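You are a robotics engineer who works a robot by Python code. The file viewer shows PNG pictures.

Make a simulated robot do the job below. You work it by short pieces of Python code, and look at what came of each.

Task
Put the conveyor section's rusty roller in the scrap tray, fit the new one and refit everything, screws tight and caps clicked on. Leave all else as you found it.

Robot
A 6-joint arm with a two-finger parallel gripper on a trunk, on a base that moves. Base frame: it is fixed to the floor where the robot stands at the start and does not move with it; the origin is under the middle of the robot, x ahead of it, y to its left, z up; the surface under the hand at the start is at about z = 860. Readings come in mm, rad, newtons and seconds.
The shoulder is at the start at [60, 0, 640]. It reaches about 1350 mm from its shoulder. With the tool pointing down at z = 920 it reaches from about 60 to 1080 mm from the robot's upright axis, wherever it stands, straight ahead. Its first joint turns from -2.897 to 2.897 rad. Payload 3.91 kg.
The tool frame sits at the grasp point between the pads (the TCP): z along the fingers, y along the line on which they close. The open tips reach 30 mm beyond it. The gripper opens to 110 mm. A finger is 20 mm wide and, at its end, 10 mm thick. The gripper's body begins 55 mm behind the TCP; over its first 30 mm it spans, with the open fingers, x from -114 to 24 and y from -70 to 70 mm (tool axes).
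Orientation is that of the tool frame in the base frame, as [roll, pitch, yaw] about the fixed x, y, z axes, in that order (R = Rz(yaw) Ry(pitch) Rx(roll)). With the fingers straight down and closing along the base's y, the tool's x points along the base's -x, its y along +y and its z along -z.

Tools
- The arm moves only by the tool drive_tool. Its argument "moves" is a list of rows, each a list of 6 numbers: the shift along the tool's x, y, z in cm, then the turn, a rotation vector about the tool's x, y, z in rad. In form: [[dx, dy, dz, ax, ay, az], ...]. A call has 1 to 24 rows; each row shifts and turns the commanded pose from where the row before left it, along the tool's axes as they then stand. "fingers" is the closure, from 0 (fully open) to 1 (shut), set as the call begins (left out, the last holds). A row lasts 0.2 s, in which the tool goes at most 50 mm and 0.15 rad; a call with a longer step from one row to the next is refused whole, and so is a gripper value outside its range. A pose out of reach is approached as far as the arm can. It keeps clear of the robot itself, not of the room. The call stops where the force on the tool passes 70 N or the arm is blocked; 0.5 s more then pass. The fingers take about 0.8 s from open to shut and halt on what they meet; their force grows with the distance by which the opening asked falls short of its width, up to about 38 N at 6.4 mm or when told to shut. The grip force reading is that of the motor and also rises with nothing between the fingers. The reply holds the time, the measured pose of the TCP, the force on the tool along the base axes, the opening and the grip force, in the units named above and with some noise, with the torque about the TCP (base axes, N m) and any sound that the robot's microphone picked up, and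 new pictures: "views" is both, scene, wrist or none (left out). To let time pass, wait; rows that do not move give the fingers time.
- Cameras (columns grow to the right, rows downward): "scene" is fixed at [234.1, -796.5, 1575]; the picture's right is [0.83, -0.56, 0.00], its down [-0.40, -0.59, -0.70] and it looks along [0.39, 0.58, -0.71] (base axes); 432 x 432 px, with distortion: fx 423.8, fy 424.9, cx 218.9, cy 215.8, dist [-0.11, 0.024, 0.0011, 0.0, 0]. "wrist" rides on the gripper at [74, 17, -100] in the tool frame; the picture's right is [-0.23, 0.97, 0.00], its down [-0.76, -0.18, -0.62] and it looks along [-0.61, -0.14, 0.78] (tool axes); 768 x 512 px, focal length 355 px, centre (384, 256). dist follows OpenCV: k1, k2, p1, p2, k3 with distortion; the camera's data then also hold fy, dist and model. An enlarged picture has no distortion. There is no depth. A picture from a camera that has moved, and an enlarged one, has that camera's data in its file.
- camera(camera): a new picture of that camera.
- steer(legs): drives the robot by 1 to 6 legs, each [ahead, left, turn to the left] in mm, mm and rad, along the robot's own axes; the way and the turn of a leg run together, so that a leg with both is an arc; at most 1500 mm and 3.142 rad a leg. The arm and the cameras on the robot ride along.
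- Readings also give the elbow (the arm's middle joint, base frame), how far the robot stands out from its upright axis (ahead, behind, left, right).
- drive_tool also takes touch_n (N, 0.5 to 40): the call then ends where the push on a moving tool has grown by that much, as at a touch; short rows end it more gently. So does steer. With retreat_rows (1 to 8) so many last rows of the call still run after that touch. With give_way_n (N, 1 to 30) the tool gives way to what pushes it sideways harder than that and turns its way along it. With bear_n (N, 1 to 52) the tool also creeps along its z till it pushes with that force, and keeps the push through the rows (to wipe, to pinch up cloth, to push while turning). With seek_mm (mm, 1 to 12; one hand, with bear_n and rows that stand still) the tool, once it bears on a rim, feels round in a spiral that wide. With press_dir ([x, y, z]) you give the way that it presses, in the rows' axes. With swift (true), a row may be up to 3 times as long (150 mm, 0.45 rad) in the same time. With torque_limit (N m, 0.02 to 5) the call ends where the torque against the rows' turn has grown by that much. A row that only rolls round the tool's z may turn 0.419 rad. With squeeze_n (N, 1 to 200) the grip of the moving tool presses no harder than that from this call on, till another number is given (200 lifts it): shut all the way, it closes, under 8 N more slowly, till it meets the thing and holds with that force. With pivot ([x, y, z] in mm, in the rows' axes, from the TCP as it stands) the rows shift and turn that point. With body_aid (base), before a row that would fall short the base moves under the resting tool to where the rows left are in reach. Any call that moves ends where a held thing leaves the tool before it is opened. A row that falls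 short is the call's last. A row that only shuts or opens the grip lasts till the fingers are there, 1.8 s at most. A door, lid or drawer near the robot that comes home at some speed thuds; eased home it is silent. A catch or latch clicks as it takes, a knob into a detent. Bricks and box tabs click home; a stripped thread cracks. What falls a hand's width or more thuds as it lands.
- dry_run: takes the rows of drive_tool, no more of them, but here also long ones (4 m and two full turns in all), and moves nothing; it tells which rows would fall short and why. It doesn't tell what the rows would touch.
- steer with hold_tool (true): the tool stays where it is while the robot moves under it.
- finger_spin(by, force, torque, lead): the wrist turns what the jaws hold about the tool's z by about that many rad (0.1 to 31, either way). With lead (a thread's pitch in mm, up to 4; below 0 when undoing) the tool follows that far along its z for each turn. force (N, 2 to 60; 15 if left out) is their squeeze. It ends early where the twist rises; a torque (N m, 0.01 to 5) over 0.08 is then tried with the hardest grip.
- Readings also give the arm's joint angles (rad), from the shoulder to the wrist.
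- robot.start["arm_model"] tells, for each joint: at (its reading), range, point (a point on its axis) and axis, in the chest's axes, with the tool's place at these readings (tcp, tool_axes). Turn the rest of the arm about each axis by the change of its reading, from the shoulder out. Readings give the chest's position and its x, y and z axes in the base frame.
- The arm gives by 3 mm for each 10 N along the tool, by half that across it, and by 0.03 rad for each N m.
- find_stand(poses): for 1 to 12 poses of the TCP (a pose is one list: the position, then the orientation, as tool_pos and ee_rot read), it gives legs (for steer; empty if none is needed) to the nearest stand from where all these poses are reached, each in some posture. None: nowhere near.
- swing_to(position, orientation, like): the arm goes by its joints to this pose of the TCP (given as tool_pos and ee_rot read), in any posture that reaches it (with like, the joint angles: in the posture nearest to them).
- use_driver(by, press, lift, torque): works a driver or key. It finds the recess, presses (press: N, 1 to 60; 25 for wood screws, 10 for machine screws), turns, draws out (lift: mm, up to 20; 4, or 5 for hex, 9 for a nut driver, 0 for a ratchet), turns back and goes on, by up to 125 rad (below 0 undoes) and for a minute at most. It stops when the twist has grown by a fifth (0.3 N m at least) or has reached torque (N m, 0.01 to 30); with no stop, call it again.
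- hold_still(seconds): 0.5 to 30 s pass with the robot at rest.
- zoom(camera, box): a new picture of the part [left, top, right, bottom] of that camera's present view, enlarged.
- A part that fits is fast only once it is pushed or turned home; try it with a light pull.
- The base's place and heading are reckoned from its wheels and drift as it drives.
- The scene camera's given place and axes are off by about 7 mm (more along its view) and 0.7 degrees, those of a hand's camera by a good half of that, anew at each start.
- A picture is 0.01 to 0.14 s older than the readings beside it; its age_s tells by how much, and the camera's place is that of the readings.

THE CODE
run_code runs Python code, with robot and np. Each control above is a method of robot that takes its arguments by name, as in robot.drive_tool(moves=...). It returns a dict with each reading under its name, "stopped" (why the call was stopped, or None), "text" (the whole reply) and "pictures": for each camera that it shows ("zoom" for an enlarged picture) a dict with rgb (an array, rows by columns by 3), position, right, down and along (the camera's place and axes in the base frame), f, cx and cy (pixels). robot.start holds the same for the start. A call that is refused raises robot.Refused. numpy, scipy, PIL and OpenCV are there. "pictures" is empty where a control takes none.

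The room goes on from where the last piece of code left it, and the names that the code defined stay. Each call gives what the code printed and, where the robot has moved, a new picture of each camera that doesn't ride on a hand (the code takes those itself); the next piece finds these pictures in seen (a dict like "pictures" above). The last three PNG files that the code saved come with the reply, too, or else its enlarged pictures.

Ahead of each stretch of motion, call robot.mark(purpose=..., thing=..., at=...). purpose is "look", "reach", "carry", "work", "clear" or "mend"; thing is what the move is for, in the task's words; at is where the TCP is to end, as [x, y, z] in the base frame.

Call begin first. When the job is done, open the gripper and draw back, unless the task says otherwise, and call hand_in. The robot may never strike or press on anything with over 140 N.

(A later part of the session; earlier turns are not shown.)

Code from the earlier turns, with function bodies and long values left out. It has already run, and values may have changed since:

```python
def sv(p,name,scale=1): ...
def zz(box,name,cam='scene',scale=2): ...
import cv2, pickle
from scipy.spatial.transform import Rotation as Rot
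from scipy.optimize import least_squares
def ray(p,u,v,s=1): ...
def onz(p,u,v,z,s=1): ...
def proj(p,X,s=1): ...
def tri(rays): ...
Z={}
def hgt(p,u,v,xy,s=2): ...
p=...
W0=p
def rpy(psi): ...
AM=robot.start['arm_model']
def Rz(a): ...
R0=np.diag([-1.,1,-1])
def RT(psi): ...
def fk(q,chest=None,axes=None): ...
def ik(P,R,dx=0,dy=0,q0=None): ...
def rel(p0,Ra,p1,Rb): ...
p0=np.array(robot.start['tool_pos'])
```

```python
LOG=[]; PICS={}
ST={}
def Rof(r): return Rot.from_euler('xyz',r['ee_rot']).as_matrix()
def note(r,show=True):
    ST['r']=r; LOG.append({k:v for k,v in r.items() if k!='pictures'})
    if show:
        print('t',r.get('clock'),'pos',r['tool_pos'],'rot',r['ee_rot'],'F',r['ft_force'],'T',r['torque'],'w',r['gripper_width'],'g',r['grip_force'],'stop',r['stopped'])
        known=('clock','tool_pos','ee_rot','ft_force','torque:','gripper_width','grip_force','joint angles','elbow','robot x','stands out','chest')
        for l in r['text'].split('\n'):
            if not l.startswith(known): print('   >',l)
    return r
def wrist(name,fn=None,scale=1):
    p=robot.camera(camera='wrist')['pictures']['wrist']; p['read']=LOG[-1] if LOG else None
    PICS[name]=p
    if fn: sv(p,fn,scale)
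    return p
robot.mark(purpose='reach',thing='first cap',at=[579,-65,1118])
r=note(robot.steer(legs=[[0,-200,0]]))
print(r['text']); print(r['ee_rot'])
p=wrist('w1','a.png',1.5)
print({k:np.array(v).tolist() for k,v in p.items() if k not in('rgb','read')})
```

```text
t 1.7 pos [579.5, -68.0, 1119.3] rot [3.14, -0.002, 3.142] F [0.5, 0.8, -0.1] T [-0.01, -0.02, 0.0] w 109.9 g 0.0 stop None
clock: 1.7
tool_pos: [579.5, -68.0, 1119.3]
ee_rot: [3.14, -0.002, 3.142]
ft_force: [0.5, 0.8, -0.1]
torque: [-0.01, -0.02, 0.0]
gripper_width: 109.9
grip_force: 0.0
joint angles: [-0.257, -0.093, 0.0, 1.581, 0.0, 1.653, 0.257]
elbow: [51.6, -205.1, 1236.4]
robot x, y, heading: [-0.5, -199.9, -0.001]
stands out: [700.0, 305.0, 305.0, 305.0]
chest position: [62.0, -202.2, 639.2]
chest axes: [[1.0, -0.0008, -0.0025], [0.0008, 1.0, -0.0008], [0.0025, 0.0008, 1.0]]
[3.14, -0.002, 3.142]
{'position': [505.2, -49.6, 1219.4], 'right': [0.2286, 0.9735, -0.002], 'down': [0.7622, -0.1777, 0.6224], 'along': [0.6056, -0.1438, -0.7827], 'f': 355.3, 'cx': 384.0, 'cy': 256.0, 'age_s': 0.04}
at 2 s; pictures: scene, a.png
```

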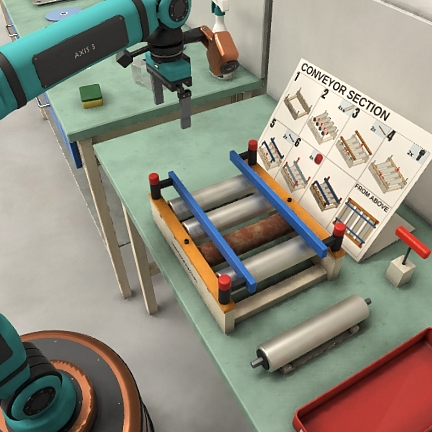

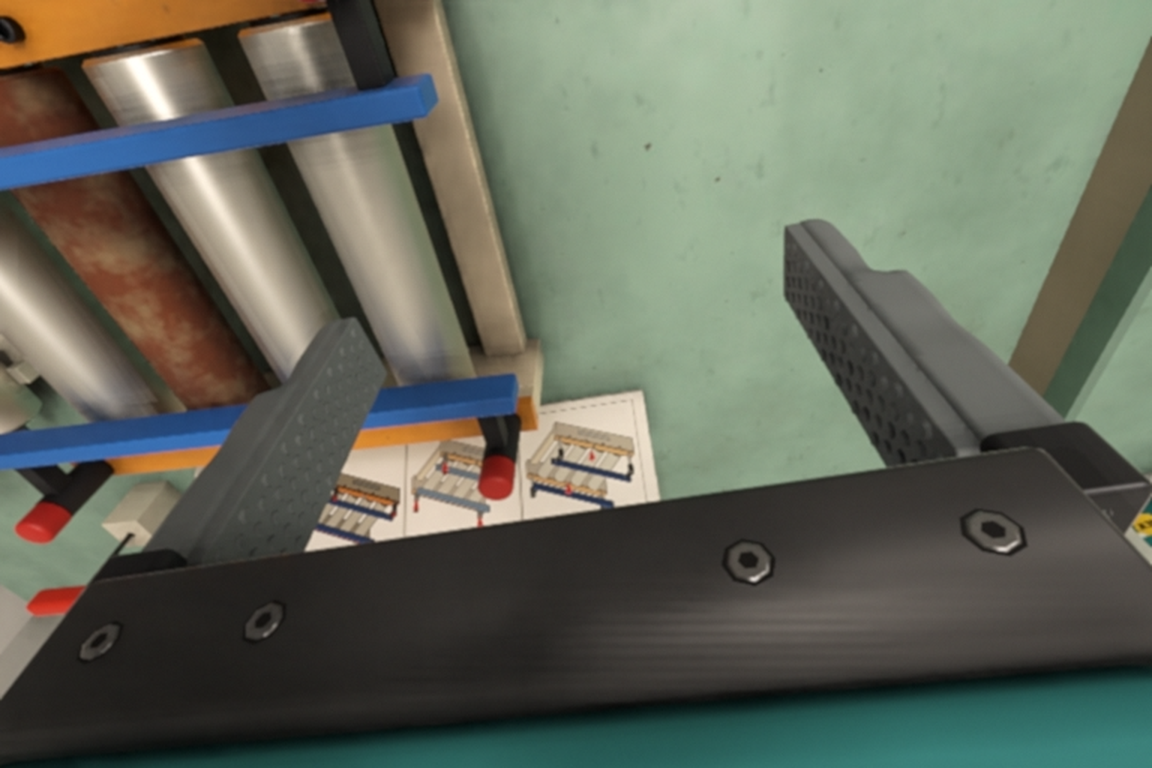

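```python
from PIL import ImageDraw
def wz(name,box,fn=None,scale=1,cam='wrist'):
    p=robot.zoom(camera=cam,box=[int(b) for b in box])['pictures']['zoom']; p['read']=LOG[-1]
    PICS[name]=p
    if fn: sv(p,fn,scale)
    return p
p=PICS['w1']
r=ST['r']; Rr=Rof(r); P=np.array(r['tool_pos'])
Cw=np.array([p['right'],p['down'],p['along']]).T
print(Rr.T@(np.array(p['position'])-P)); print((Rr.T@Cw).T.tolist())
p=W0; r=robot.start; Rr=Rof(r); P=np.array(r['tool_pos'])
Cw=np.array([p['right'],p['down'],p['along']]).T
print(Rr.T@(np.array(p['position'])-P)); print((Rr.T@Cw).T.tolist(), r['ee_rot'])
def overlay(p,pts,fn,s=1,col='yellow',lines=()):
    im=sv(p,fn,s); d=ImageDraw.Draw(im)
    for X in pts:
        u,v=proj(p,X,s); d.line([u-6,v,u+6,v],fill=col); d.line([u,v-6,u,v+6],fill=col)
    for L in lines:
        d.line([tuple(proj(p,X,s)) for X in L],fill=col)
    im.save(fn)
r=ST['r']; Rr=Rof(r); P=np.array(r['tool_pos'])
pts=[P+Rr@np.array([x,y,z]) for x in(-10,10) for y in(-55,55,-65,65) for z in (30,0)]
for n,b,fn in [('fl',[150,190,342,318],'a.png'),('fr',[480,130,672,258],'b.png')]:
    p=wz(n,b); print(p['rgb'].shape,p['f'],p['cx'],p['cy']); overlay(p,pts,fn,1)
p=wz('w1D',[270,235,390,345],'c.png')
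```

```text
[ 74.49  18.59 -99.92]
[[-0.22900007475786574, 0.9734031094252471, 0.003092300462846076], [-0.7608812278838394, -0.17701654611612133, -0.6242057268682335], [-0.6071055612179536, -0.1452911324697331, 0.7812569451620229]]
[  73.97   18.08 -100.97]
[[-0.22855079677751802, 0.9735339274581556, 0.0028505052640824323], [-0.7626171328687218, -0.17722443208264635, -0.6219830458525971], [-0.6049729164620742, -0.144311036909283, 0.7830711557537666]] [3.14, 0.0, -3.14]
(512, 768, 3) 1421.1 936.0 264.0
(512, 768, 3) 1421.1 -384.0 504.0
at 2 s; pictures: a.png, b.png, c.png
```

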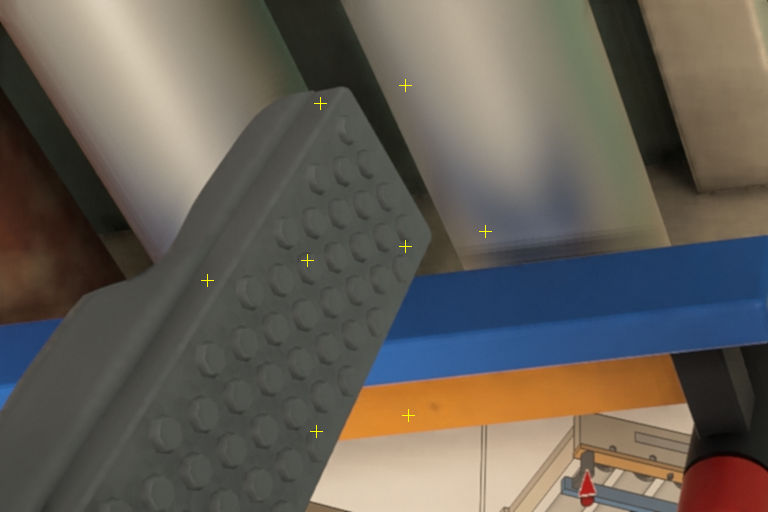

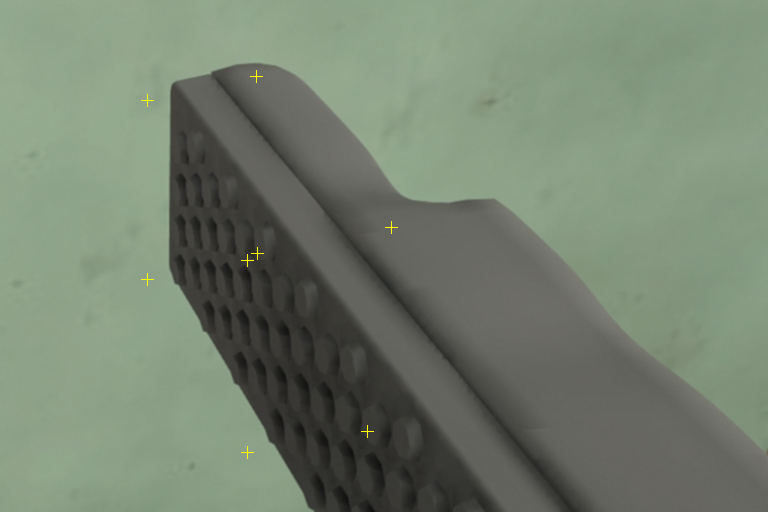

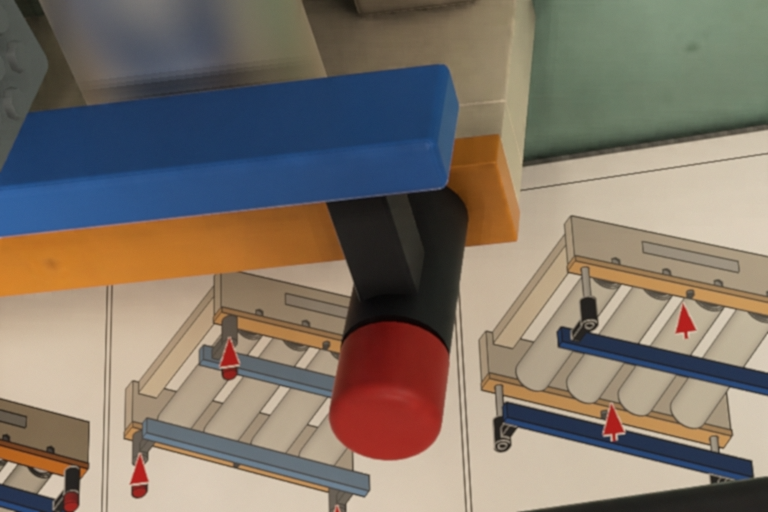

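```python
from scipy.spatial.transform import Slerp
MO=[]  # samples of the hand camera's mount
def add_mount(p,r):
    Rr=Rof(r); P=np.array(r['tool_pos']); Cw=np.array([p['right'],p['down'],p['along']]).T
    MO.append((Rr.T@(np.array(p['position'])-P),Rr.T@Cw))
add_mount(W0,robot.start); add_mount(PICS['w1'],ST['r'])
def mount():
    t=np.mean([m[0] for m in MO],0); R=Rot.from_matrix([m[1] for m in MO]).mean().as_matrix(); return t,R
def tool_of(p):
    t,Rm=mount(); Cw=Rot.from_matrix(np.array([p['right'],p['down'],p['along']]).T).as_matrix()
    R=Cw@Rm.T; return np.array(p['position'])-R@t,R
def pose():
    p=robot.camera(camera='wrist')['pictures']['wrist']; ST['last']=p
    return tool_of(p)
def desc(P,R):
    e=Rot.from_matrix(R@R0.T); psi=np.arctan2(e.as_matrix()[1,0],e.as_matrix()[0,0])
    return 'P %s psi %.4f zaxis %s'%(np.round(P,2).tolist(),psi,np.round(R[:,2],4).tolist())
def plan(P,R,wps,blend=30,v=45,w=0.14,ease=True):
    pts=[np.array(P,float)]+[np.array(x[0],float) for x in wps]
    Rs=[R]
    for x in wps: Rs.append(x[1] if len(x)>1 and x[1] is not None else Rs[-1])
    vs=[x[2] if len(x)>2 else v for x in wps]
    n=len(wps); L=[np.linalg.norm(pts[i+1]-pts[i]) for i in range(n)]
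    sl=Slerp(np.arange(n+1),Rot.from_matrix(Rs))
    b=[0]+[min(blend,L[i-1]*(.5 if i>1 else .7),L[i]*(.5 if i<n-1 else .7)) for i in range(1,n)]+[0]
    D=[];S=[];V=[]
    for i in range(n):
        l=max(L[i],1e-9); s0=b[i]/l; s1=1-b[i+1]/l
        for s in np.linspace(s0,s1,60):
            D.append(pts[i]+(pts[i+1]-pts[i])*s);S.append(i+s);V.append(vs[i])
        if i<n-1 and b[i+1]>0:
            a=pts[i]+(pts[i+1]-pts[i])*s1; s2=b[i+1]/L[i+1]; c=pts[i+1]+(pts[i+2]-pts[i+1])*s2
            for t in np.linspace(0,1,30)[1:-1]:
                D.append((1-t)**2*a+2*t*(1-t)*pts[i+1]+t*t*c);S.append((i+s1)*(1-t)+(i+1+s2)*t);V.append(vs[i]*(1-t)+vs[i+1]*t)
    D=np.array(D);S=np.clip(np.array(S),0,n);V=np.array(V);RR=sl(S)
    dl=np.linalg.norm(np.diff(D,axis=0),axis=1); da=(RR[:-1].inv()*RR[1:]).magnitude()
    T=np.r_[0,np.cumsum(np.maximum(dl/V[1:],da/w)+1e-9)]
    tot=T[-1]
    if ease and tot>1.2:
        m=1
        while True:
            prof=np.array([.55]+[1]*(m-1)+[.7,.35]) if tot>2.5 else np.array([1]*m+[.5])
            if prof.sum()>=tot: break
            m+=1
    else: prof=np.ones(int(np.ceil(tot)))
    ts=np.cumsum(prof)/prof.sum()*tot
    out=[]
    for t in ts:
        out.append((np.array([np.interp(t,T,D[:,k]) for k in range(3)]),sl(float(np.clip(np.interp(t,T,S),0,n))).as_matrix()))
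    out[-1]=(pts[-1],Rs[-1])
    rows=[];pp,Rp=np.array(P,float),R
    for p,Rr in out:
        rows.append(rel(pp,Rp,p,Rr));pp,Rp=p,Rr
    return rows
def clos(w): return float(np.clip(1-w/110,0,1))
def drive(rows,show=True,**kw):
    for i in range(0,len(rows),24):
        r=robot.drive_tool(moves=rows[i:i+24],**kw)
        note(r,show and (i+24>=len(rows) or bool(r['stopped'])))
        if r['stopped']: break
    return r
def go(wps,width=None,blend=30,v=45,w=0.14,start=None,ease=True,**kw):
    P,R=pose() if start is None else start
    rows=plan(P,R,wps,blend,v,w,ease)
    if width is not None: kw['fingers']=clos(width)
    r=drive(rows,**kw)
    P,R=pose()
    if not r['stopped'] or True: add_mount(ST['last'],r)
    print('  rows',len(rows),desc(P,R))
    return r
PSI=-0.085
robot.mark(purpose='reach',thing='first cap',at=[502,-146,1014])
r=go([([502,-146,1065],RT(PSI))],width=46)
p=wrist('w2','a.png',1.5)
```

```text
t 4.0 pos [499.4, -147.2, 1067.8] rot [3.14, -0.001, 3.052] F [0.8, -1.3, 0.1] T [0.01, -0.01, -0.03] w 45.7 g 0.0 stop None
   > joints allow a turn about the tool's z of: [2.793, -3.142]
  rows 5 P [498.93, -148.64, 1067.04] psi -0.0885 zaxis [0.0011, 0.0038, -1.0]
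at 4 s; pictures: scene, a.png
```

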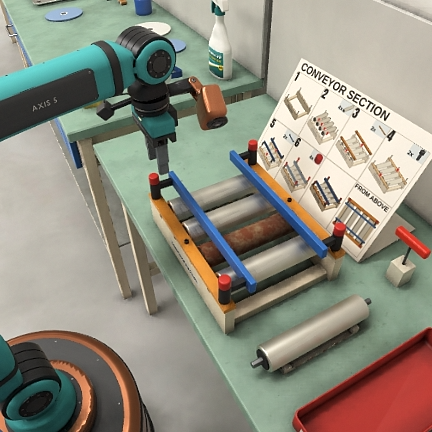

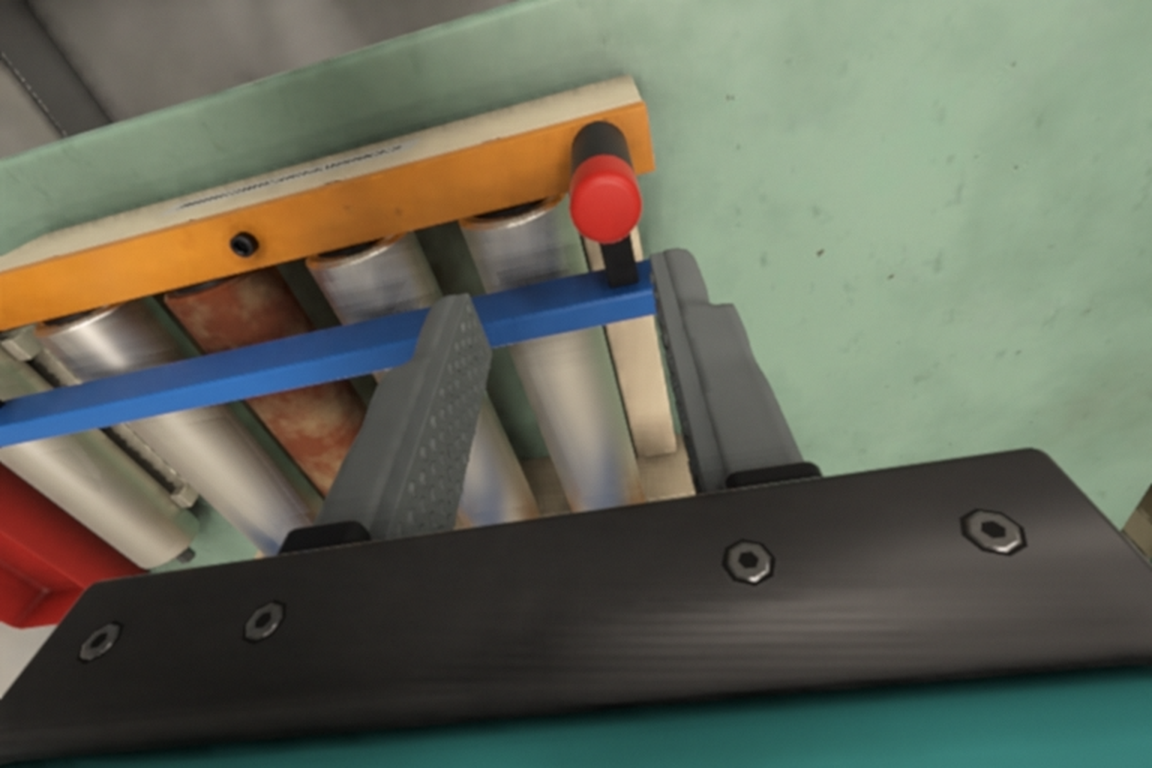

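```python
print(desc(*pose()))
print(ST['r']['text'])
for m in MO: print(m[0], Rot.from_matrix(m[1]@MO[0][1].T).as_rotvec()*1000)
wz('w2C',[330,40,522,168],'a.png',1.5)
wz('w2F',[280,150,490,290],'b.png',1.5)
wz('s2F',[125,130,205,210],'c.png',2,cam='scene')
```

```text
P [499.09, -148.16, 1067.29] psi -0.0888 zaxis [0.0004, 0.0031, -1.0]
clock: 4.0
tool_pos: [499.4, -147.2, 1067.8]
ee_rot: [3.14, -0.001, 3.052]
ft_force: [0.8, -1.3, 0.1]
torque: [0.01, -0.01, -0.03]
gripper_width: 45.7
grip_force: 0.0
joint angles: [-0.126, -0.26, 0.0, 1.826, 0.002, 1.574, 0.215]
elbow: [-44.0, -215.1, 1225.6]
joints allow a turn about the tool's z of: [2.793, -3.142]
robot x, y, heading: [-0.5, -199.9, -0.001]
stands out: [619.0, 305.0, 305.0, 305.0]
chest position: [61.5, -202.7, 639.3]
chest axes: [[1.0, -0.0008, -0.0017], [0.0008, 1.0, -0.0001], [0.0017, 0.0001, 1.0]]
[  73.97   18.08 -100.97] [-0.  0. -0.]
[ 74.49  18.59 -99.92] [ 0.89 -2.74  0.45]
[ 74.77  16.54 -99.6 ] [-1.87 -3.09 -0.92]
at 4 s; pictures: a.png, b.png, c.png
```

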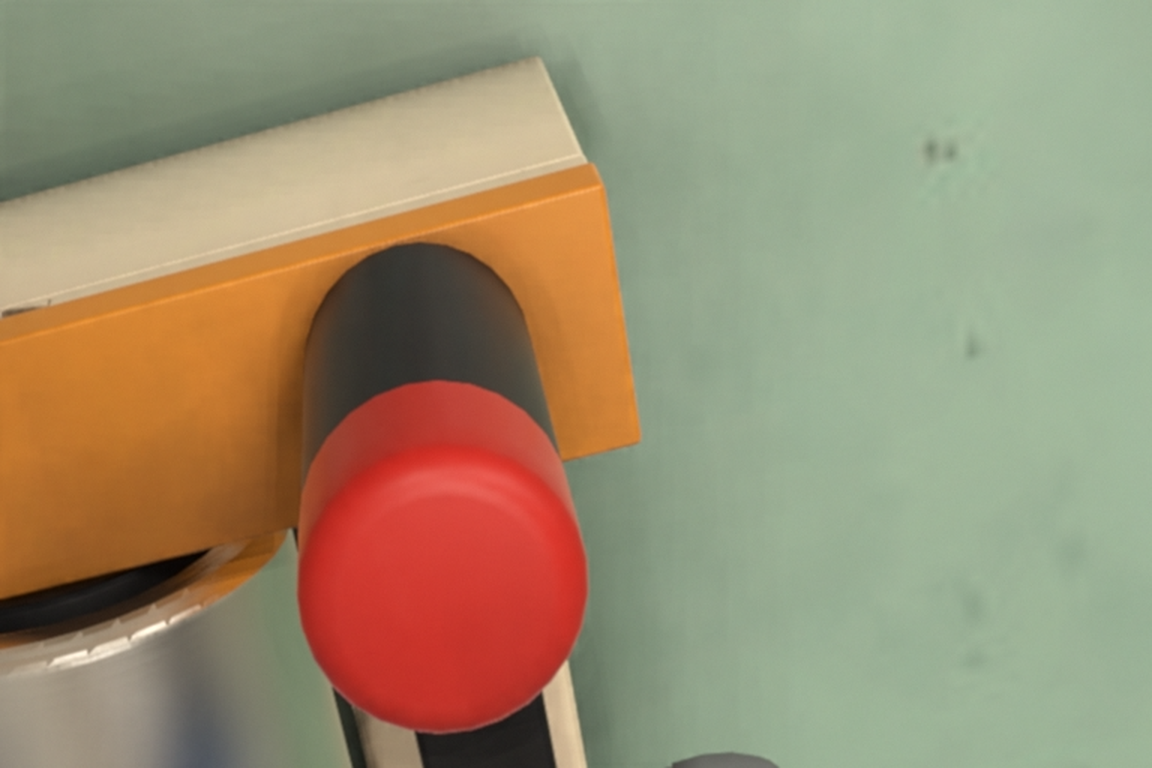

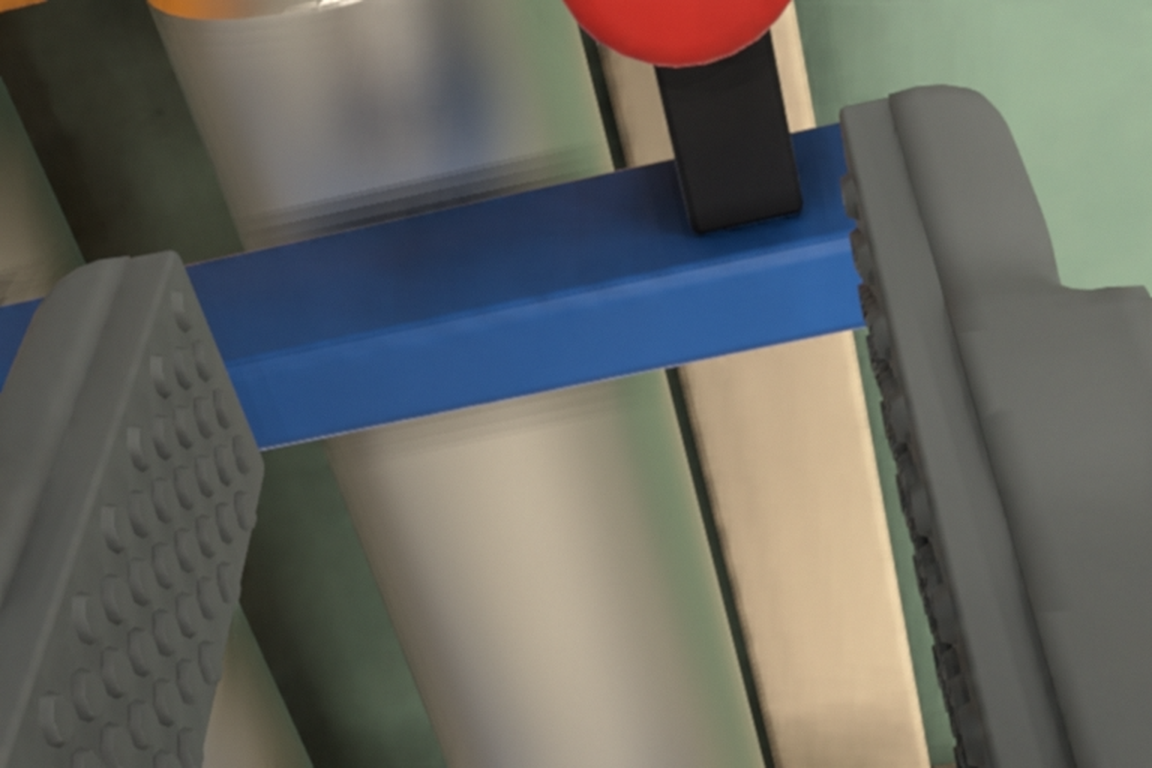

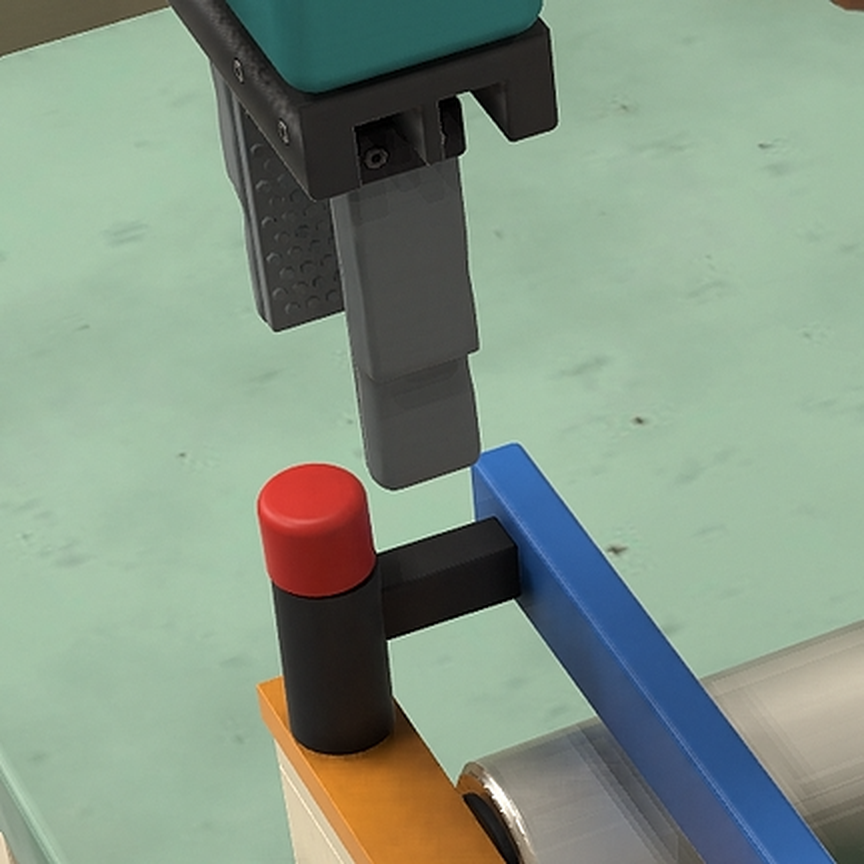

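```python
PICS['w0']=W0
for k,v in Z.items(): PICS['Z'+k]=v
def is_scene(p): return np.linalg.norm(np.array(p['position'])-[234.1,-796.5,1575])<1
CAL=dict(w=np.zeros(6),s=np.zeros(6))
def corr(p,cal=None):
    cal=cal or CAL
    c=cal['s'] if is_scene(p) else cal['w']
    C=Rot.from_matrix(np.array([p['right'],p['down'],p['along']]).T).as_matrix()
    C2=C@Rot.from_rotvec(c[3:]/1000).as_matrix()
    q={k:p[k] for k in('f','cx','cy','rgb')}
    q['cx']-=0.5; q['cy']-=0.5
    q['position']=np.array(p['position'])+C@c[:3]; q['right'],q['down'],q['along']=C2.T
    return q
OBS=[]  # (point, pic, u,v,scale,sigma px (in saved picture))
def ob(pt,*L):
    for l in L: OBS.append((pt,)+tuple(l)+((2.5,) if len(l)==4 else ()))
ob('sp1',('w1',647,146,1.5,1.2),('w2',820,252,1.5,1.2),('s2F',616,549,2),('ZC',563,371,2),('w0',233,146,1,1))
ob('sp2',('w1',717,179,1.5,1.2),('w2',891,276,1.5,1.2),('s2F',638,421,2),('ZC',589,227,2),('w0',282,164,1,1))
ob('barN_LO',('w2C',604,185,1.5),('s2F',258,686,2),('ZC',164,520,2))
ob('foot_NL',('w2C',539,57,1.5),('ZS',42,170,2,4))
ob('screwN',('w1',8,31,1.5,2),('w2',243,245,1.5,1.5),('ZS',439,423,2))
ob('capC',('w2C',444,592,1.5,6),('s2F',312,495,2,4))
ob('capD',('w1D',387,416,1,5),('ZD',334,137,2,4))
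ob('railF_Ltop_out',('w1D',449,188,1,4),('ZD',124,220,2,4))
ob('armC_top',('w2F',697,235,1.5,3),('s2F',519,541,2,3))
ob('armC_top2',('w2F',803,210,1.5,3),('s2F',497,517,2,3))
TOBS=[] # points fixed in the tool: (xyz, pic, tool pic, u,v,scale,sigma)
for X,pic,tp,u,v,s in [((10,-55,30),'fl','fl',347,86,1),((-10,-55,30),'fl','fl',432,236,1),((10,55,30),'fr','fr',172,81,1),((-10,55,30),'fr','fr',170,274,1),
    ((10,-22.9,30),'w2F','w2F',175,249,1.5),((-10,-22.9,30),'w2F','w2F',265,463,1.5),((10,22.9,30),'w2F','w2F',840,108,1.5),((10,22.9,30),'s2F','w2F',274,333,2)]:
    TOBS.append((np.array(X,float),pic,tp,u,v,s,3))
PTS={}
def bundle(verbose=True):
    names=sorted({o[0] for o in OBS})
    x0=list(CAL['w'])+list(CAL['s'])
    for n in names:
        x0+=list(tri([ray(corr(PICS[o[1]]),*o[2:5]) for o in OBS if o[0]==n])[0])
    tp={o[2]:tool_of(PICS[o[2]]) for o in TOBS}
    def f(x):
        cal=dict(w=x[:6],s=x[6:12]); X=dict(zip(names,x[12:].reshape(-1,3)))
        cp={k:corr(PICS[k],cal) for k in {o[1] for o in OBS}|{o[1] for o in TOBS}}
        res=[]
        for n,k,u,v,s,sg in OBS:
            q=cp[k]; dist=np.linalg.norm(X[n]-q['position']); sg2=np.hypot(sg,0.25*q['f']*s/dist)
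            res+=list((proj(q,X[n],s)-[u,v])/sg2)
        for Xt,k,t,u,v,s,sg in TOBS:
            P,R=tp[t]; res+=list((proj(cp[k],P+R@Xt,s)-[u,v])/sg)
        res+=list(x[:6]/[3,3,3,5,5,5])+list(x[6:12]/[5,5,9,9,9,9])
        return np.array(res)
    s=least_squares(f,np.array(x0),loss='soft_l1',f_scale=2)
    CAL['w']=s.x[:6];CAL['s']=s.x[6:12]
    cov=np.linalg.inv(s.jac.T@s.jac); sd=np.sqrt(np.diag(cov))
    for i,n in enumerate(names):
        PTS[n]=s.x[12+3*i:15+3*i]
        if verbose: print(n,PTS[n],sd[12+3*i:15+3*i])
    print(CAL,sd[:12]); rr=f(s.x)[:-12].reshape(-1,2)
    for o,e in zip(OBS+TOBS,rr):
        if np.abs(e).max()>1.5: print('  res',o[0],o[1],e)
    print('rms',np.sqrt((rr**2).mean()))
bundle()
```

```text
armC_top [ 529.8  -141.63  977.37] [0.73 0.45 1.11]
armC_top2 [ 531.   -130.54  975.96] [0.73 0.45 1.1 ]
barN_LO [ 480.43 -112.32  941.34] [0.55 0.45 1.07]
capC [ 490.17 -133.01 1002.16] [0.66 0.5  1.29]
capD [ 740.19 -151.46  999.39] [1.56 1.11 1.59]
foot_NL [ 482.23 -112.4   858.23] [0.87 0.7  1.77]
railF_Ltop_out [ 701.13 -129.03  980.56] [1.3  0.94 1.45]
screwN [ 478.78 -285.81  945.81] [0.75 1.   1.1 ]
sp1 [608.78 -27.32 858.14] [1.02 1.02 1.08]
sp2 [638.75  13.57 857.92] [1.11 1.13 1.22]
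{'w': array([ 3.06, -1.12, 11.02,  2.76, -2.48, -3.22]), 's': array([ -5.94,   0.35,  -1.56,   6.78, -11.67,   1.03])} [0.59 0.56 0.36 3.98 3.68 1.95 3.58 3.25 4.23 3.42 3.9  4.63]
  res screwN w2 [1.5  0.51]
  res [ 10.  -22.9  30. ] w2F [ 1.41 -1.65]
  res [-10.  -22.9  30. ] w2F [2.03 3.31]
  res [10.  22.9 30. ] w2F [-2.61 -0.69]
rms 0.759408473290242
at 4 s; pictures: none, as the robot has not moved
```

```python
FG=dict(g=np.array([10.,0,30]))
def bundle(verbose=True):
    names=sorted({o[0] for o in OBS})
    x0=list(CAL['w'])+list(CAL['s'])+list(FG['g'])
    for n in names:
        x0+=list(PTS[n]) if n in PTS else list(tri([ray(corr(PICS[o[1]]),*o[2:5]) for o in OBS if o[0]==n])[0])
    tp={o[2]:tool_of(PICS[o[2]]) for o in TOBS}
    def f(x):
        cal=dict(w=x[:6],s=x[6:12]); X=dict(zip(names,x[15:].reshape(-1,3))); g=x[12:15]
        cp={k:corr(PICS[k],cal) for k in {o[1] for o in OBS}|{o[1] for o in TOBS}}
        res=[]
        for n,k,u,v,s,sg in OBS:
            q=cp[k]; dist=np.linalg.norm(X[n]-q['position']); sg2=np.hypot(sg,0.25*q['f']*s/dist)
            res+=list((proj(q,X[n],s)-[u,v])/sg2)
        for Xt,k,t,u,v,s,sg in TOBS:
            Xg=np.array([np.sign(Xt[0])*g[0],Xt[1]+np.sign(Xt[1])*g[1],g[2]])
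            P,R=tp[t]; res+=list((proj(cp[k],P+R@Xg,s)-[u,v])/sg)
        res+=list(x[:6]/[3,3,3,5,5,5])+list(x[6:12]/[5,5,9,9,9,9])+list((g-[10,0,30])/[1,3,8])
        return np.array(res)
    s=least_squares(f,np.array(x0),loss='soft_l1',f_scale=2)
    CAL['w']=s.x[:6];CAL['s']=s.x[6:12];FG['g']=s.x[12:15]
    cov=np.linalg.inv(s.jac.T@s.jac); sd=np.sqrt(np.diag(cov))
    for i,n in enumerate(names):
        PTS[n]=s.x[15+3*i:18+3*i]
        if verbose: print(n,PTS[n],sd[15+3*i:18+3*i])
    print(CAL,FG,sd[:15]); rr=f(s.x)[:-15].reshape(-1,2)
    for o,e in zip(OBS+TOBS,rr):
        if np.abs(e).max()>1.5: print('  res',o[0],o[1],e)
    print('rms',np.sqrt((rr**2).mean()))
bundle()
def tooloverlay(pic,tpic,w,fn,s):
    P,R=tool_of(PICS[tpic]); g=FG['g']
    L=[[P+R@np.array([x*g[0],sy*(w/2+g[1]),z]) for x,z in [(1,-20),(1,g[2]),(-1,g[2]),(-1,-20)]] for sy in(-1,1)]
    L+=[[P+R@np.array([x,y,-55]) for x,y in [(24,70),(24,-70),(-24,-70),(-24,70),(24,70)]]]
    overlay(corr(PICS[pic]),[],fn,s,'yellow',L)
tooloverlay('s2F','w2F',45.7,'a.png',2); tooloverlay('w2','w2F',45.7,'b.png',1.5)
```

```text
armC_top [ 529.49 -141.51  983.77] [0.74 0.45 3.36]
armC_top2 [ 530.7  -130.35  982.36] [0.74 0.46 3.37]
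barN_LO [ 479.86 -112.01  947.85] [0.58 0.46 3.35]
capC [ 489.77 -132.81 1008.4 ] [0.69 0.51 3.4 ]
capD [ 739.87 -151.84 1006.1 ] [1.56 1.11 3.63]
foot_NL [ 481.52 -112.17  865.2 ] [0.89 0.7  3.7 ]
railF_Ltop_out [ 700.8  -129.27  987.3 ] [1.31 0.94 3.58]
screwN [ 477.85 -286.46  952.47] [0.78 0.98 3.27]
sp1 [608.02 -27.27 865.67] [1.04 1.01 3.52]
sp2 [637.97  13.59 865.62] [1.12 1.11 3.62]
{'w': array([ 3.15,  2.7 ,  4.47,  1.94, -3.3 , -2.73]), 's': array([ -4.36,  -0.06,  -6.35,  10.74, -13.9 ,   3.38])} {'g': array([ 9.74,  0.85, 24.49])} [0.57 2.03 2.61 3.95 3.62 1.87 3.47 3.6  4.74 3.69 3.79 4.61 0.14 0.23 3.23]
  res [-10.  -22.9  30. ] w2F [-0.24  1.51]
rms 0.3957064008345034
at 4 s; pictures: a.png, b.png
```

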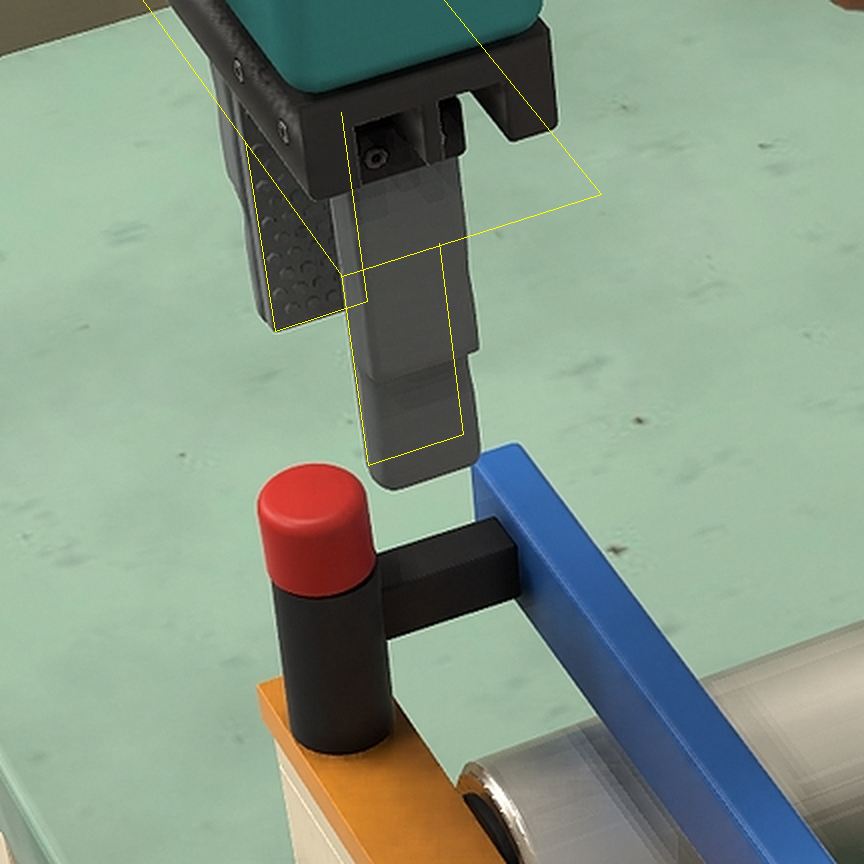

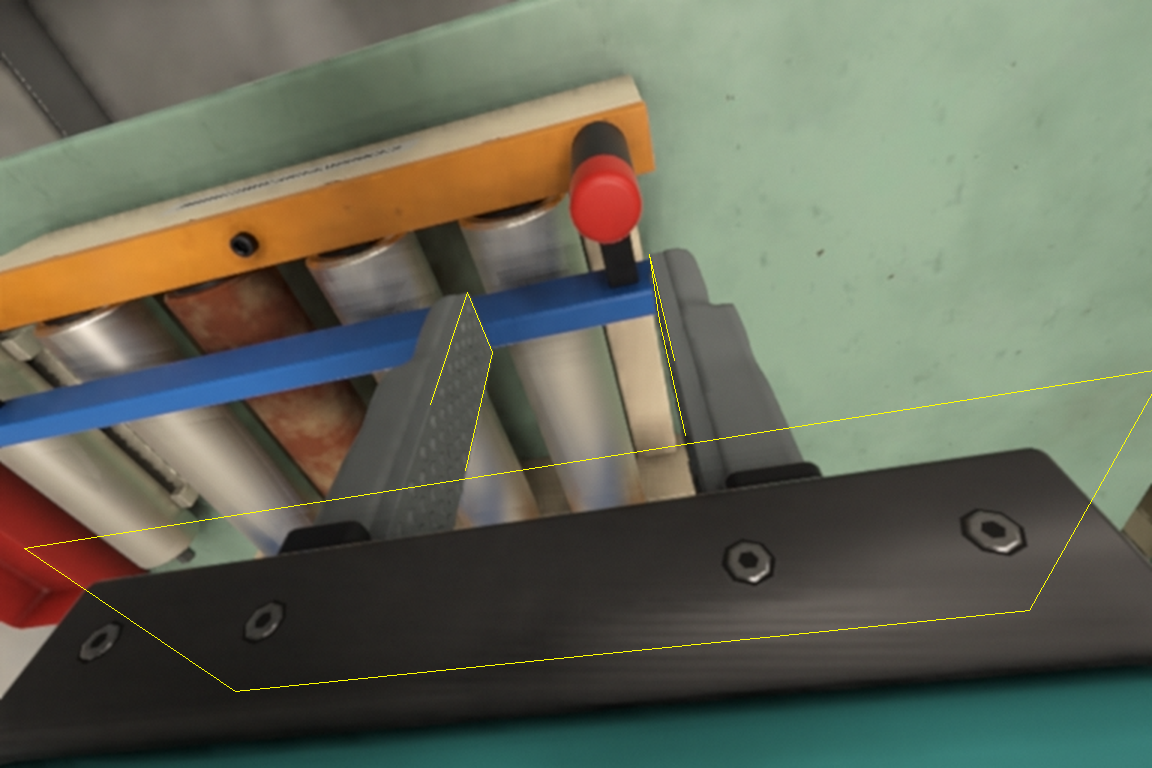

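```python
import inspect
ZPRI={'sp1':(860,1.5),'sp2':(860,1.5),'foot_NL':(860,1.5)}
def bundle(verbose=True):
    names=sorted({o[0] for o in OBS})
    x0=list(CAL['w'])+list(CAL['s'])+list(FG['g'])
    for n in names:
        x0+=list(PTS[n]) if n in PTS else list(tri([ray(corr(PICS[o[1]]),*o[2:5]) for o in OBS if o[0]==n])[0])
    tp={o[2]:tool_of(PICS[o[2]]) for o in TOBS}
    def f(x):
        cal=dict(w=x[:6],s=x[6:12]); X=dict(zip(names,x[15:].reshape(-1,3))); g=x[12:15]
        cp={k:corr(PICS[k],cal) for k in {o[1] for o in OBS}|{o[1] for o in TOBS}}
        res=[]
        for n,k,u,v,s,sg in OBS:
            q=cp[k]; dist=np.linalg.norm(X[n]-q['position']); sg2=np.hypot(sg,0.25*q['f']*s/dist)
            res+=list((proj(q,X[n],s)-[u,v])/sg2)
        for Xt,k,t,u,v,s,sg in TOBS:
            Xg=np.array([np.sign(Xt[0])*g[0],Xt[1]+np.sign(Xt[1])*g[1],g[2]])
            P,R=tp[t]; res+=list((proj(cp[k],P+R@Xg,s)-[u,v])/sg)
        res+=list(x[:6]/[4,4,7,5,5,5])+list(x[6:12]/[5,5,9,9,9,9])+list((g-[10,0,30])/[1,3,.5])
        res+=[(X[n][2]-z)/sg for n,(z,sg) in ZPRI.items()]
        return np.array(res)
    s=least_squares(f,np.array(x0),loss='soft_l1',f_scale=2)
    CAL['w']=s.x[:6];CAL['s']=s.x[6:12];FG['g']=s.x[12:15]
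    cov=np.linalg.inv(s.jac.T@s.jac); sd=np.sqrt(np.diag(cov))
    for i,n in enumerate(names):
        PTS[n]=s.x[15+3*i:18+3*i]
        if verbose: print(n,PTS[n],sd[15+3*i:18+3*i])
    print(CAL,FG,sd[:15]); rr=f(s.x)[:2*(len(OBS)+len(TOBS))].reshape(-1,2)
    for o,e in zip(OBS+TOBS,rr):
        if np.abs(e).max()>1.5: print('  res',o[0],o[1],e)
    print('rms',np.sqrt((rr**2).mean()))
bundle()
from scipy.spatial import ConvexHull
def redcont(p,uv,rad):
    im=p['rgb'].astype(float); m=(im[...,0]-im[...,1]*1.0)/(im[...,0]+im[...,1]+30)
    m=cv2.resize(cv2.GaussianBlur(m,(0,0),.7),None,fx=3,fy=3,interpolation=cv2.INTER_CUBIC)
    b=(m>0.33).astype(np.uint8)
    b=cv2.morphologyEx(b,cv2.MORPH_CLOSE,np.ones((7,7),np.uint8))
    cs,_=cv2.findContours(b,cv2.RETR_EXTERNAL,cv2.CHAIN_APPROX_NONE)
    c=max(cs,key=lambda c: cv2.pointPolygonTest(c,(float(uv[0]*3),float(uv[1]*3)),True))
    c=(c[:,0,:]+.5)/3-.5
    return c[::max(1,len(c)//120)]
ANG=np.linspace(0,2*np.pi,72,endpoint=False)
def cap_pts(top,r,h,rf,ax=np.eye(3)):
    rings=[(r,-h)]+[(r-rf+rf*np.cos(a),-rf+rf*np.sin(a)) for a in np.linspace(0,np.pi/2,6)]
    return np.vstack([np.c_[rr*np.cos(ANG),rr*np.sin(ANG),np.full(72,z)] for rr,z in rings])@ax.T+top
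def hull_dist(uv,c):
    H=ConvexHull(uv); return (c@H.equations[:,:2].T+H.equations[:,2]).max(1)
CAP=dict(r=10,h=18,rf=3)
def fitcap(pics,top,free_shape=False,zfix=None):
    qs=[corr(PICS[k]) for k in pics]
    cs=[redcont(q,proj(q,np.array(top)-[0,0,6]),0) for q in qs]
    def f(x):
        sh=x[3:] if free_shape else [CAP['r'],CAP['h'],CAP['rf']]
        t=np.array(x[:3]); 
        if zfix is not None: t[2]=zfix
        return np.concatenate([hull_dist(proj(q,cap_pts(t,*sh)),c)*np.linalg.norm(t-q['position'])/q['f'] for q,c in zip(qs,cs)])
    s=least_squares(f,list(top)+([CAP['r'],CAP['h'],CAP['rf']] if free_shape else []),loss='cauchy',f_scale=.3,diff_step=None,x_scale=1)
    if zfix is not None: s.x[2]=zfix
    print(pics,s.x,'med res',np.median(np.abs(s.fun)).round(3))
    return s.x
x=fitcap(['w2C','s2F'],PTS['capC'],True)
x=fitcap(['w1D','ZD'],PTS['capD'],True)
```

```text
armC_top [ 529.39 -141.53  978.37] [0.72 0.45 1.13]
armC_top2 [ 530.6  -130.39  976.95] [0.72 0.46 1.12]
barN_LO [ 479.78 -112.08  942.49] [0.57 0.46 1.02]
capC [ 489.72 -132.82 1003.08] [0.68 0.5  1.33]
capD [ 739.74 -151.9  1000.47] [1.52 1.11 1.59]
foot_NL [ 481.34 -112.29  859.87] [0.83 0.69 1.14]
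railF_Ltop_out [ 700.67 -129.35  981.69] [1.28 0.95 1.48]
screwN [ 477.75 -286.37  947.27] [0.76 0.95 1.12]
sp1 [607.82 -27.47 860.  ] [1.   1.01 0.89]
sp2 [637.78  13.37 859.87] [1.08 1.11 0.96]
{'w': array([ 3.3 , -0.57,  8.92,  2.99, -4.19, -3.14]), 's': array([ -4.47,   1.9 ,  -2.52,   8.7 , -13.89,   3.71])} {'g': array([ 9.72,  0.81, 29.93])} [0.57 0.64 0.77 3.93 3.65 1.86 3.49 3.21 4.07 3.29 3.83 4.51 0.14 0.22 0.47]
rms 0.3886934486629694
['w2C', 's2F'] [ 489.77 -133.01 1002.64   10.31   17.14   -0.32] med res 0.115
['w1D', 'ZD'] [ 739.55 -152.3  1001.3    10.1    17.56   -0.32] med res 0.12
at 4 s; pictures: none, as the robot has not moved
```

```python
CAP=dict(r=10.2,h=17.5,rf=0.3)
r=go([([490,-133,1046],RT(PSI)),([489.8,-133,1024],RT(PSI),18)],blend=10,v=25)
wz('w3C',[300,130,492,258],'a.png',1.5)
wz('s3F',[125,140,197,212],'b.png',2,cam='scene')
x=fitcap(['w2C','s2F','w3C'],[489.8,-133,1002.6])
```

```text
t 5.3 pos [487.6, -131.4, 1022.1] rot [-3.142, -0.002, 3.061] F [-0.3, -0.1, -0.4] T [0.0, -0.01, 0.01] w 45.7 g 0.0 stop None
   > joints allow a turn about the tool's z of: [2.618, -3.142]
  rows 3 P [490.17, -132.95, 1021.02] psi -0.0781 zaxis [-0.0023, 0.0024, -1.0]
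['w2C', 's2F', 'w3C'] [ 489.83 -132.99 1003.16] med res 0.228
at 5 s; pictures: scene, a.png, b.png
```

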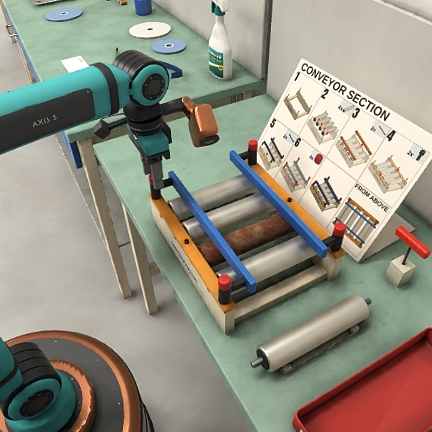

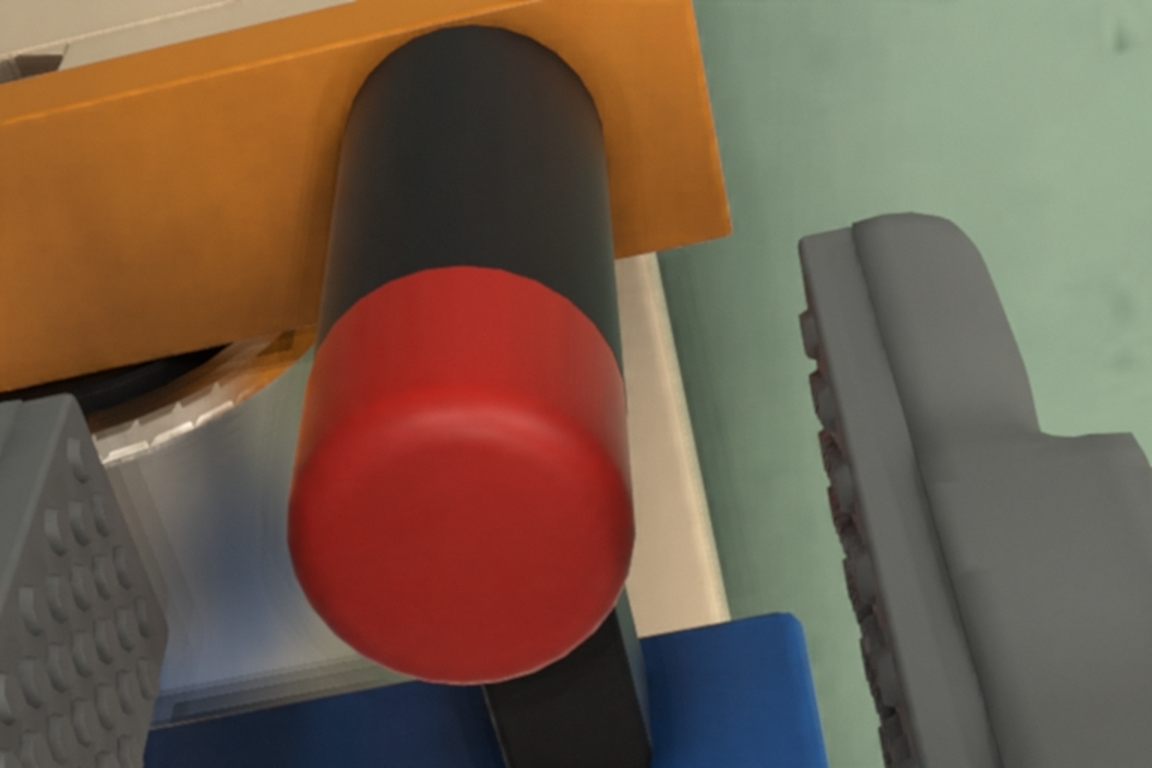

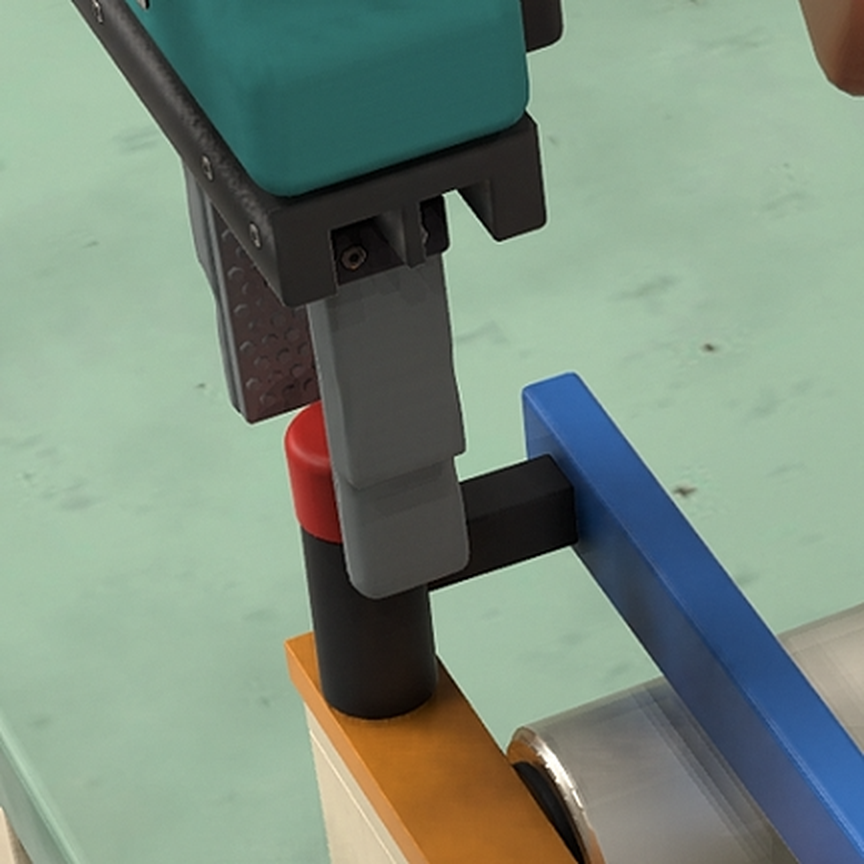

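```python
print(desc(*pose()))
def rows_base(R,steps): return [list(map(float,np.r_[R.T@np.array(s,float)/10,0,0,0])) for s in steps]
ZERO=[0.]*6
P,R=pose()
r=drive(rows_base(R,[[489.8-P[0],-133-P[1],1018-P[2]]])+[ZERO]*4,fingers=1.0)
P,R=pose(); add_mount(ST['last'],r); print(desc(P,R))
wz('w4C',[300,130,492,258],'a.png',1.5)
for m in MO: print(m[0], Rot.from_matrix(m[1]@MO[0][1].T).as_rotvec()*1000)
```

```text
P [489.53, -132.56, 1021.29] psi -0.0787 zaxis [-0.0022, 0.0019, -1.0]
t 6.4 pos [488.0, -131.6, 1021.9] rot [-3.14, 0.002, 3.06] F [-1.9, 1.3, 5.3] T [0.07, 0.07, -0.03] w 20.9 g 37.5 stop None
   > mean force: [-0.91, 1.91, 4.96]
   > joints allow a turn about the tool's z of: [2.618, -3.142]
P [488.32, -132.49, 1021.12] psi -0.0791 zaxis [0.0018, -0.0001, -1.0]
[  73.97   18.08 -100.97] [-0.  0. -0.]
[ 74.49  18.59 -99.92] [ 0.89 -2.74  0.45]
[ 74.77  16.54 -99.6 ] [-1.87 -3.09 -0.92]
[ 71.72  16.03 -99.15] [-2.11 -1.51 -2.63]
[ 73.37  16.1  -99.17] [-2.43 -1.67 -3.29]
at 6 s; pictures: scene, a.png
```

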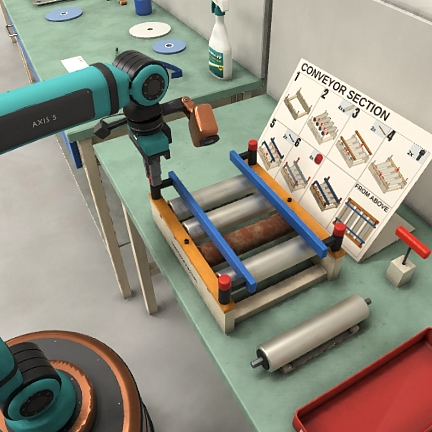

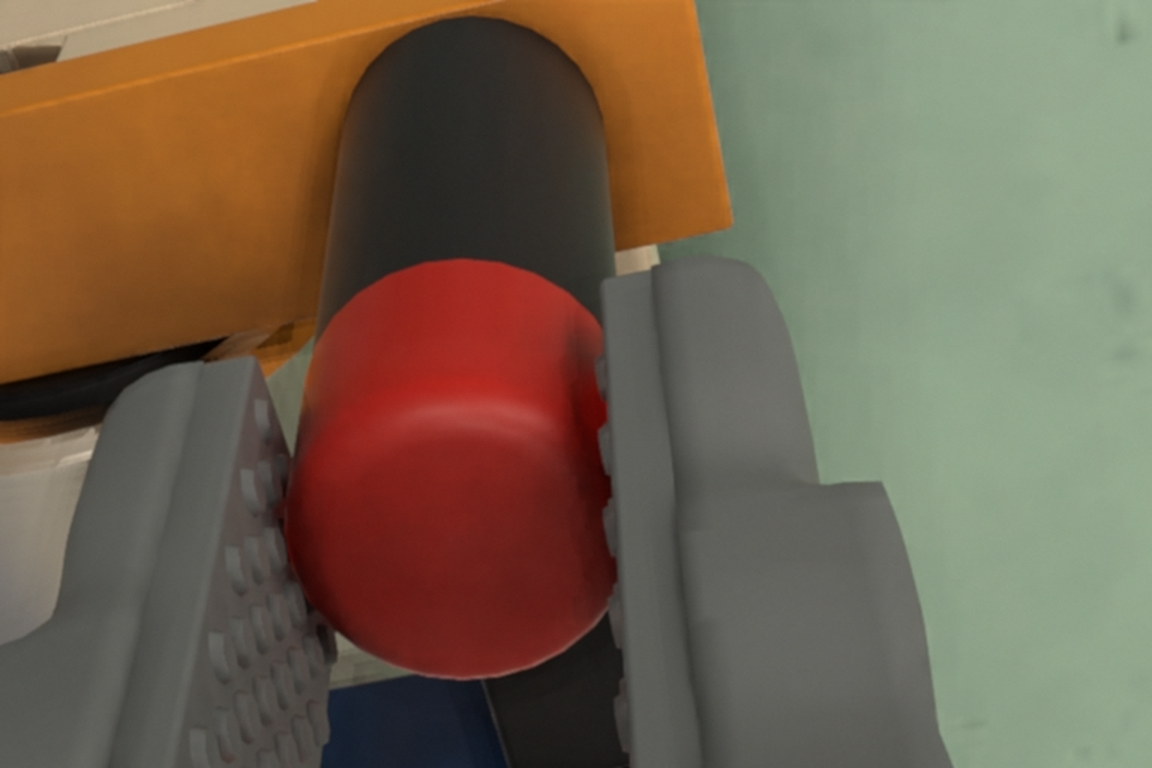

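```python
MOUNT=(np.array([73.8,17,-99.8]),mount()[1])
mount_mean=mount
def mount(): return MOUNT
P,R=pose(); GR={'capC':(P,R)}; print(desc(P,R))
robot.mark(purpose='work',thing='pull off first cap',at=[488.5,-132.5,1046])
r=drive(rows_base(R,[[0,0,3]]*6+[[0,0,5]]*2),touch_n=35)
P,R=pose(); add_mount(ST['last'],r); print(desc(P,R))
wz('w5C',[300,100,540,260],'a.png',1.5)
wz('s5F',[125,135,197,207],'b.png',2,cam='scene')
```

```text
P [488.4, -132.25, 1021.24] psi -0.0796 zaxis [0.0018, -0.0004, -1.0]
t 8.5 pos [491.9, -132.1, 1047.7] rot [-3.138, 0.0, 3.06] F [-0.2, -0.8, -0.5] T [0.02, 0.01, -0.02] w 20.9 g 38.1 stop None
   > joints allow a turn about the tool's z of: [2.618, -3.142]
   > heard: pop
P [490.87, -132.71, 1046.99] psi -0.0785 zaxis [0.0013, 0.0003, -1.0]
at 8 s; pictures: scene, a.png, b.png
```

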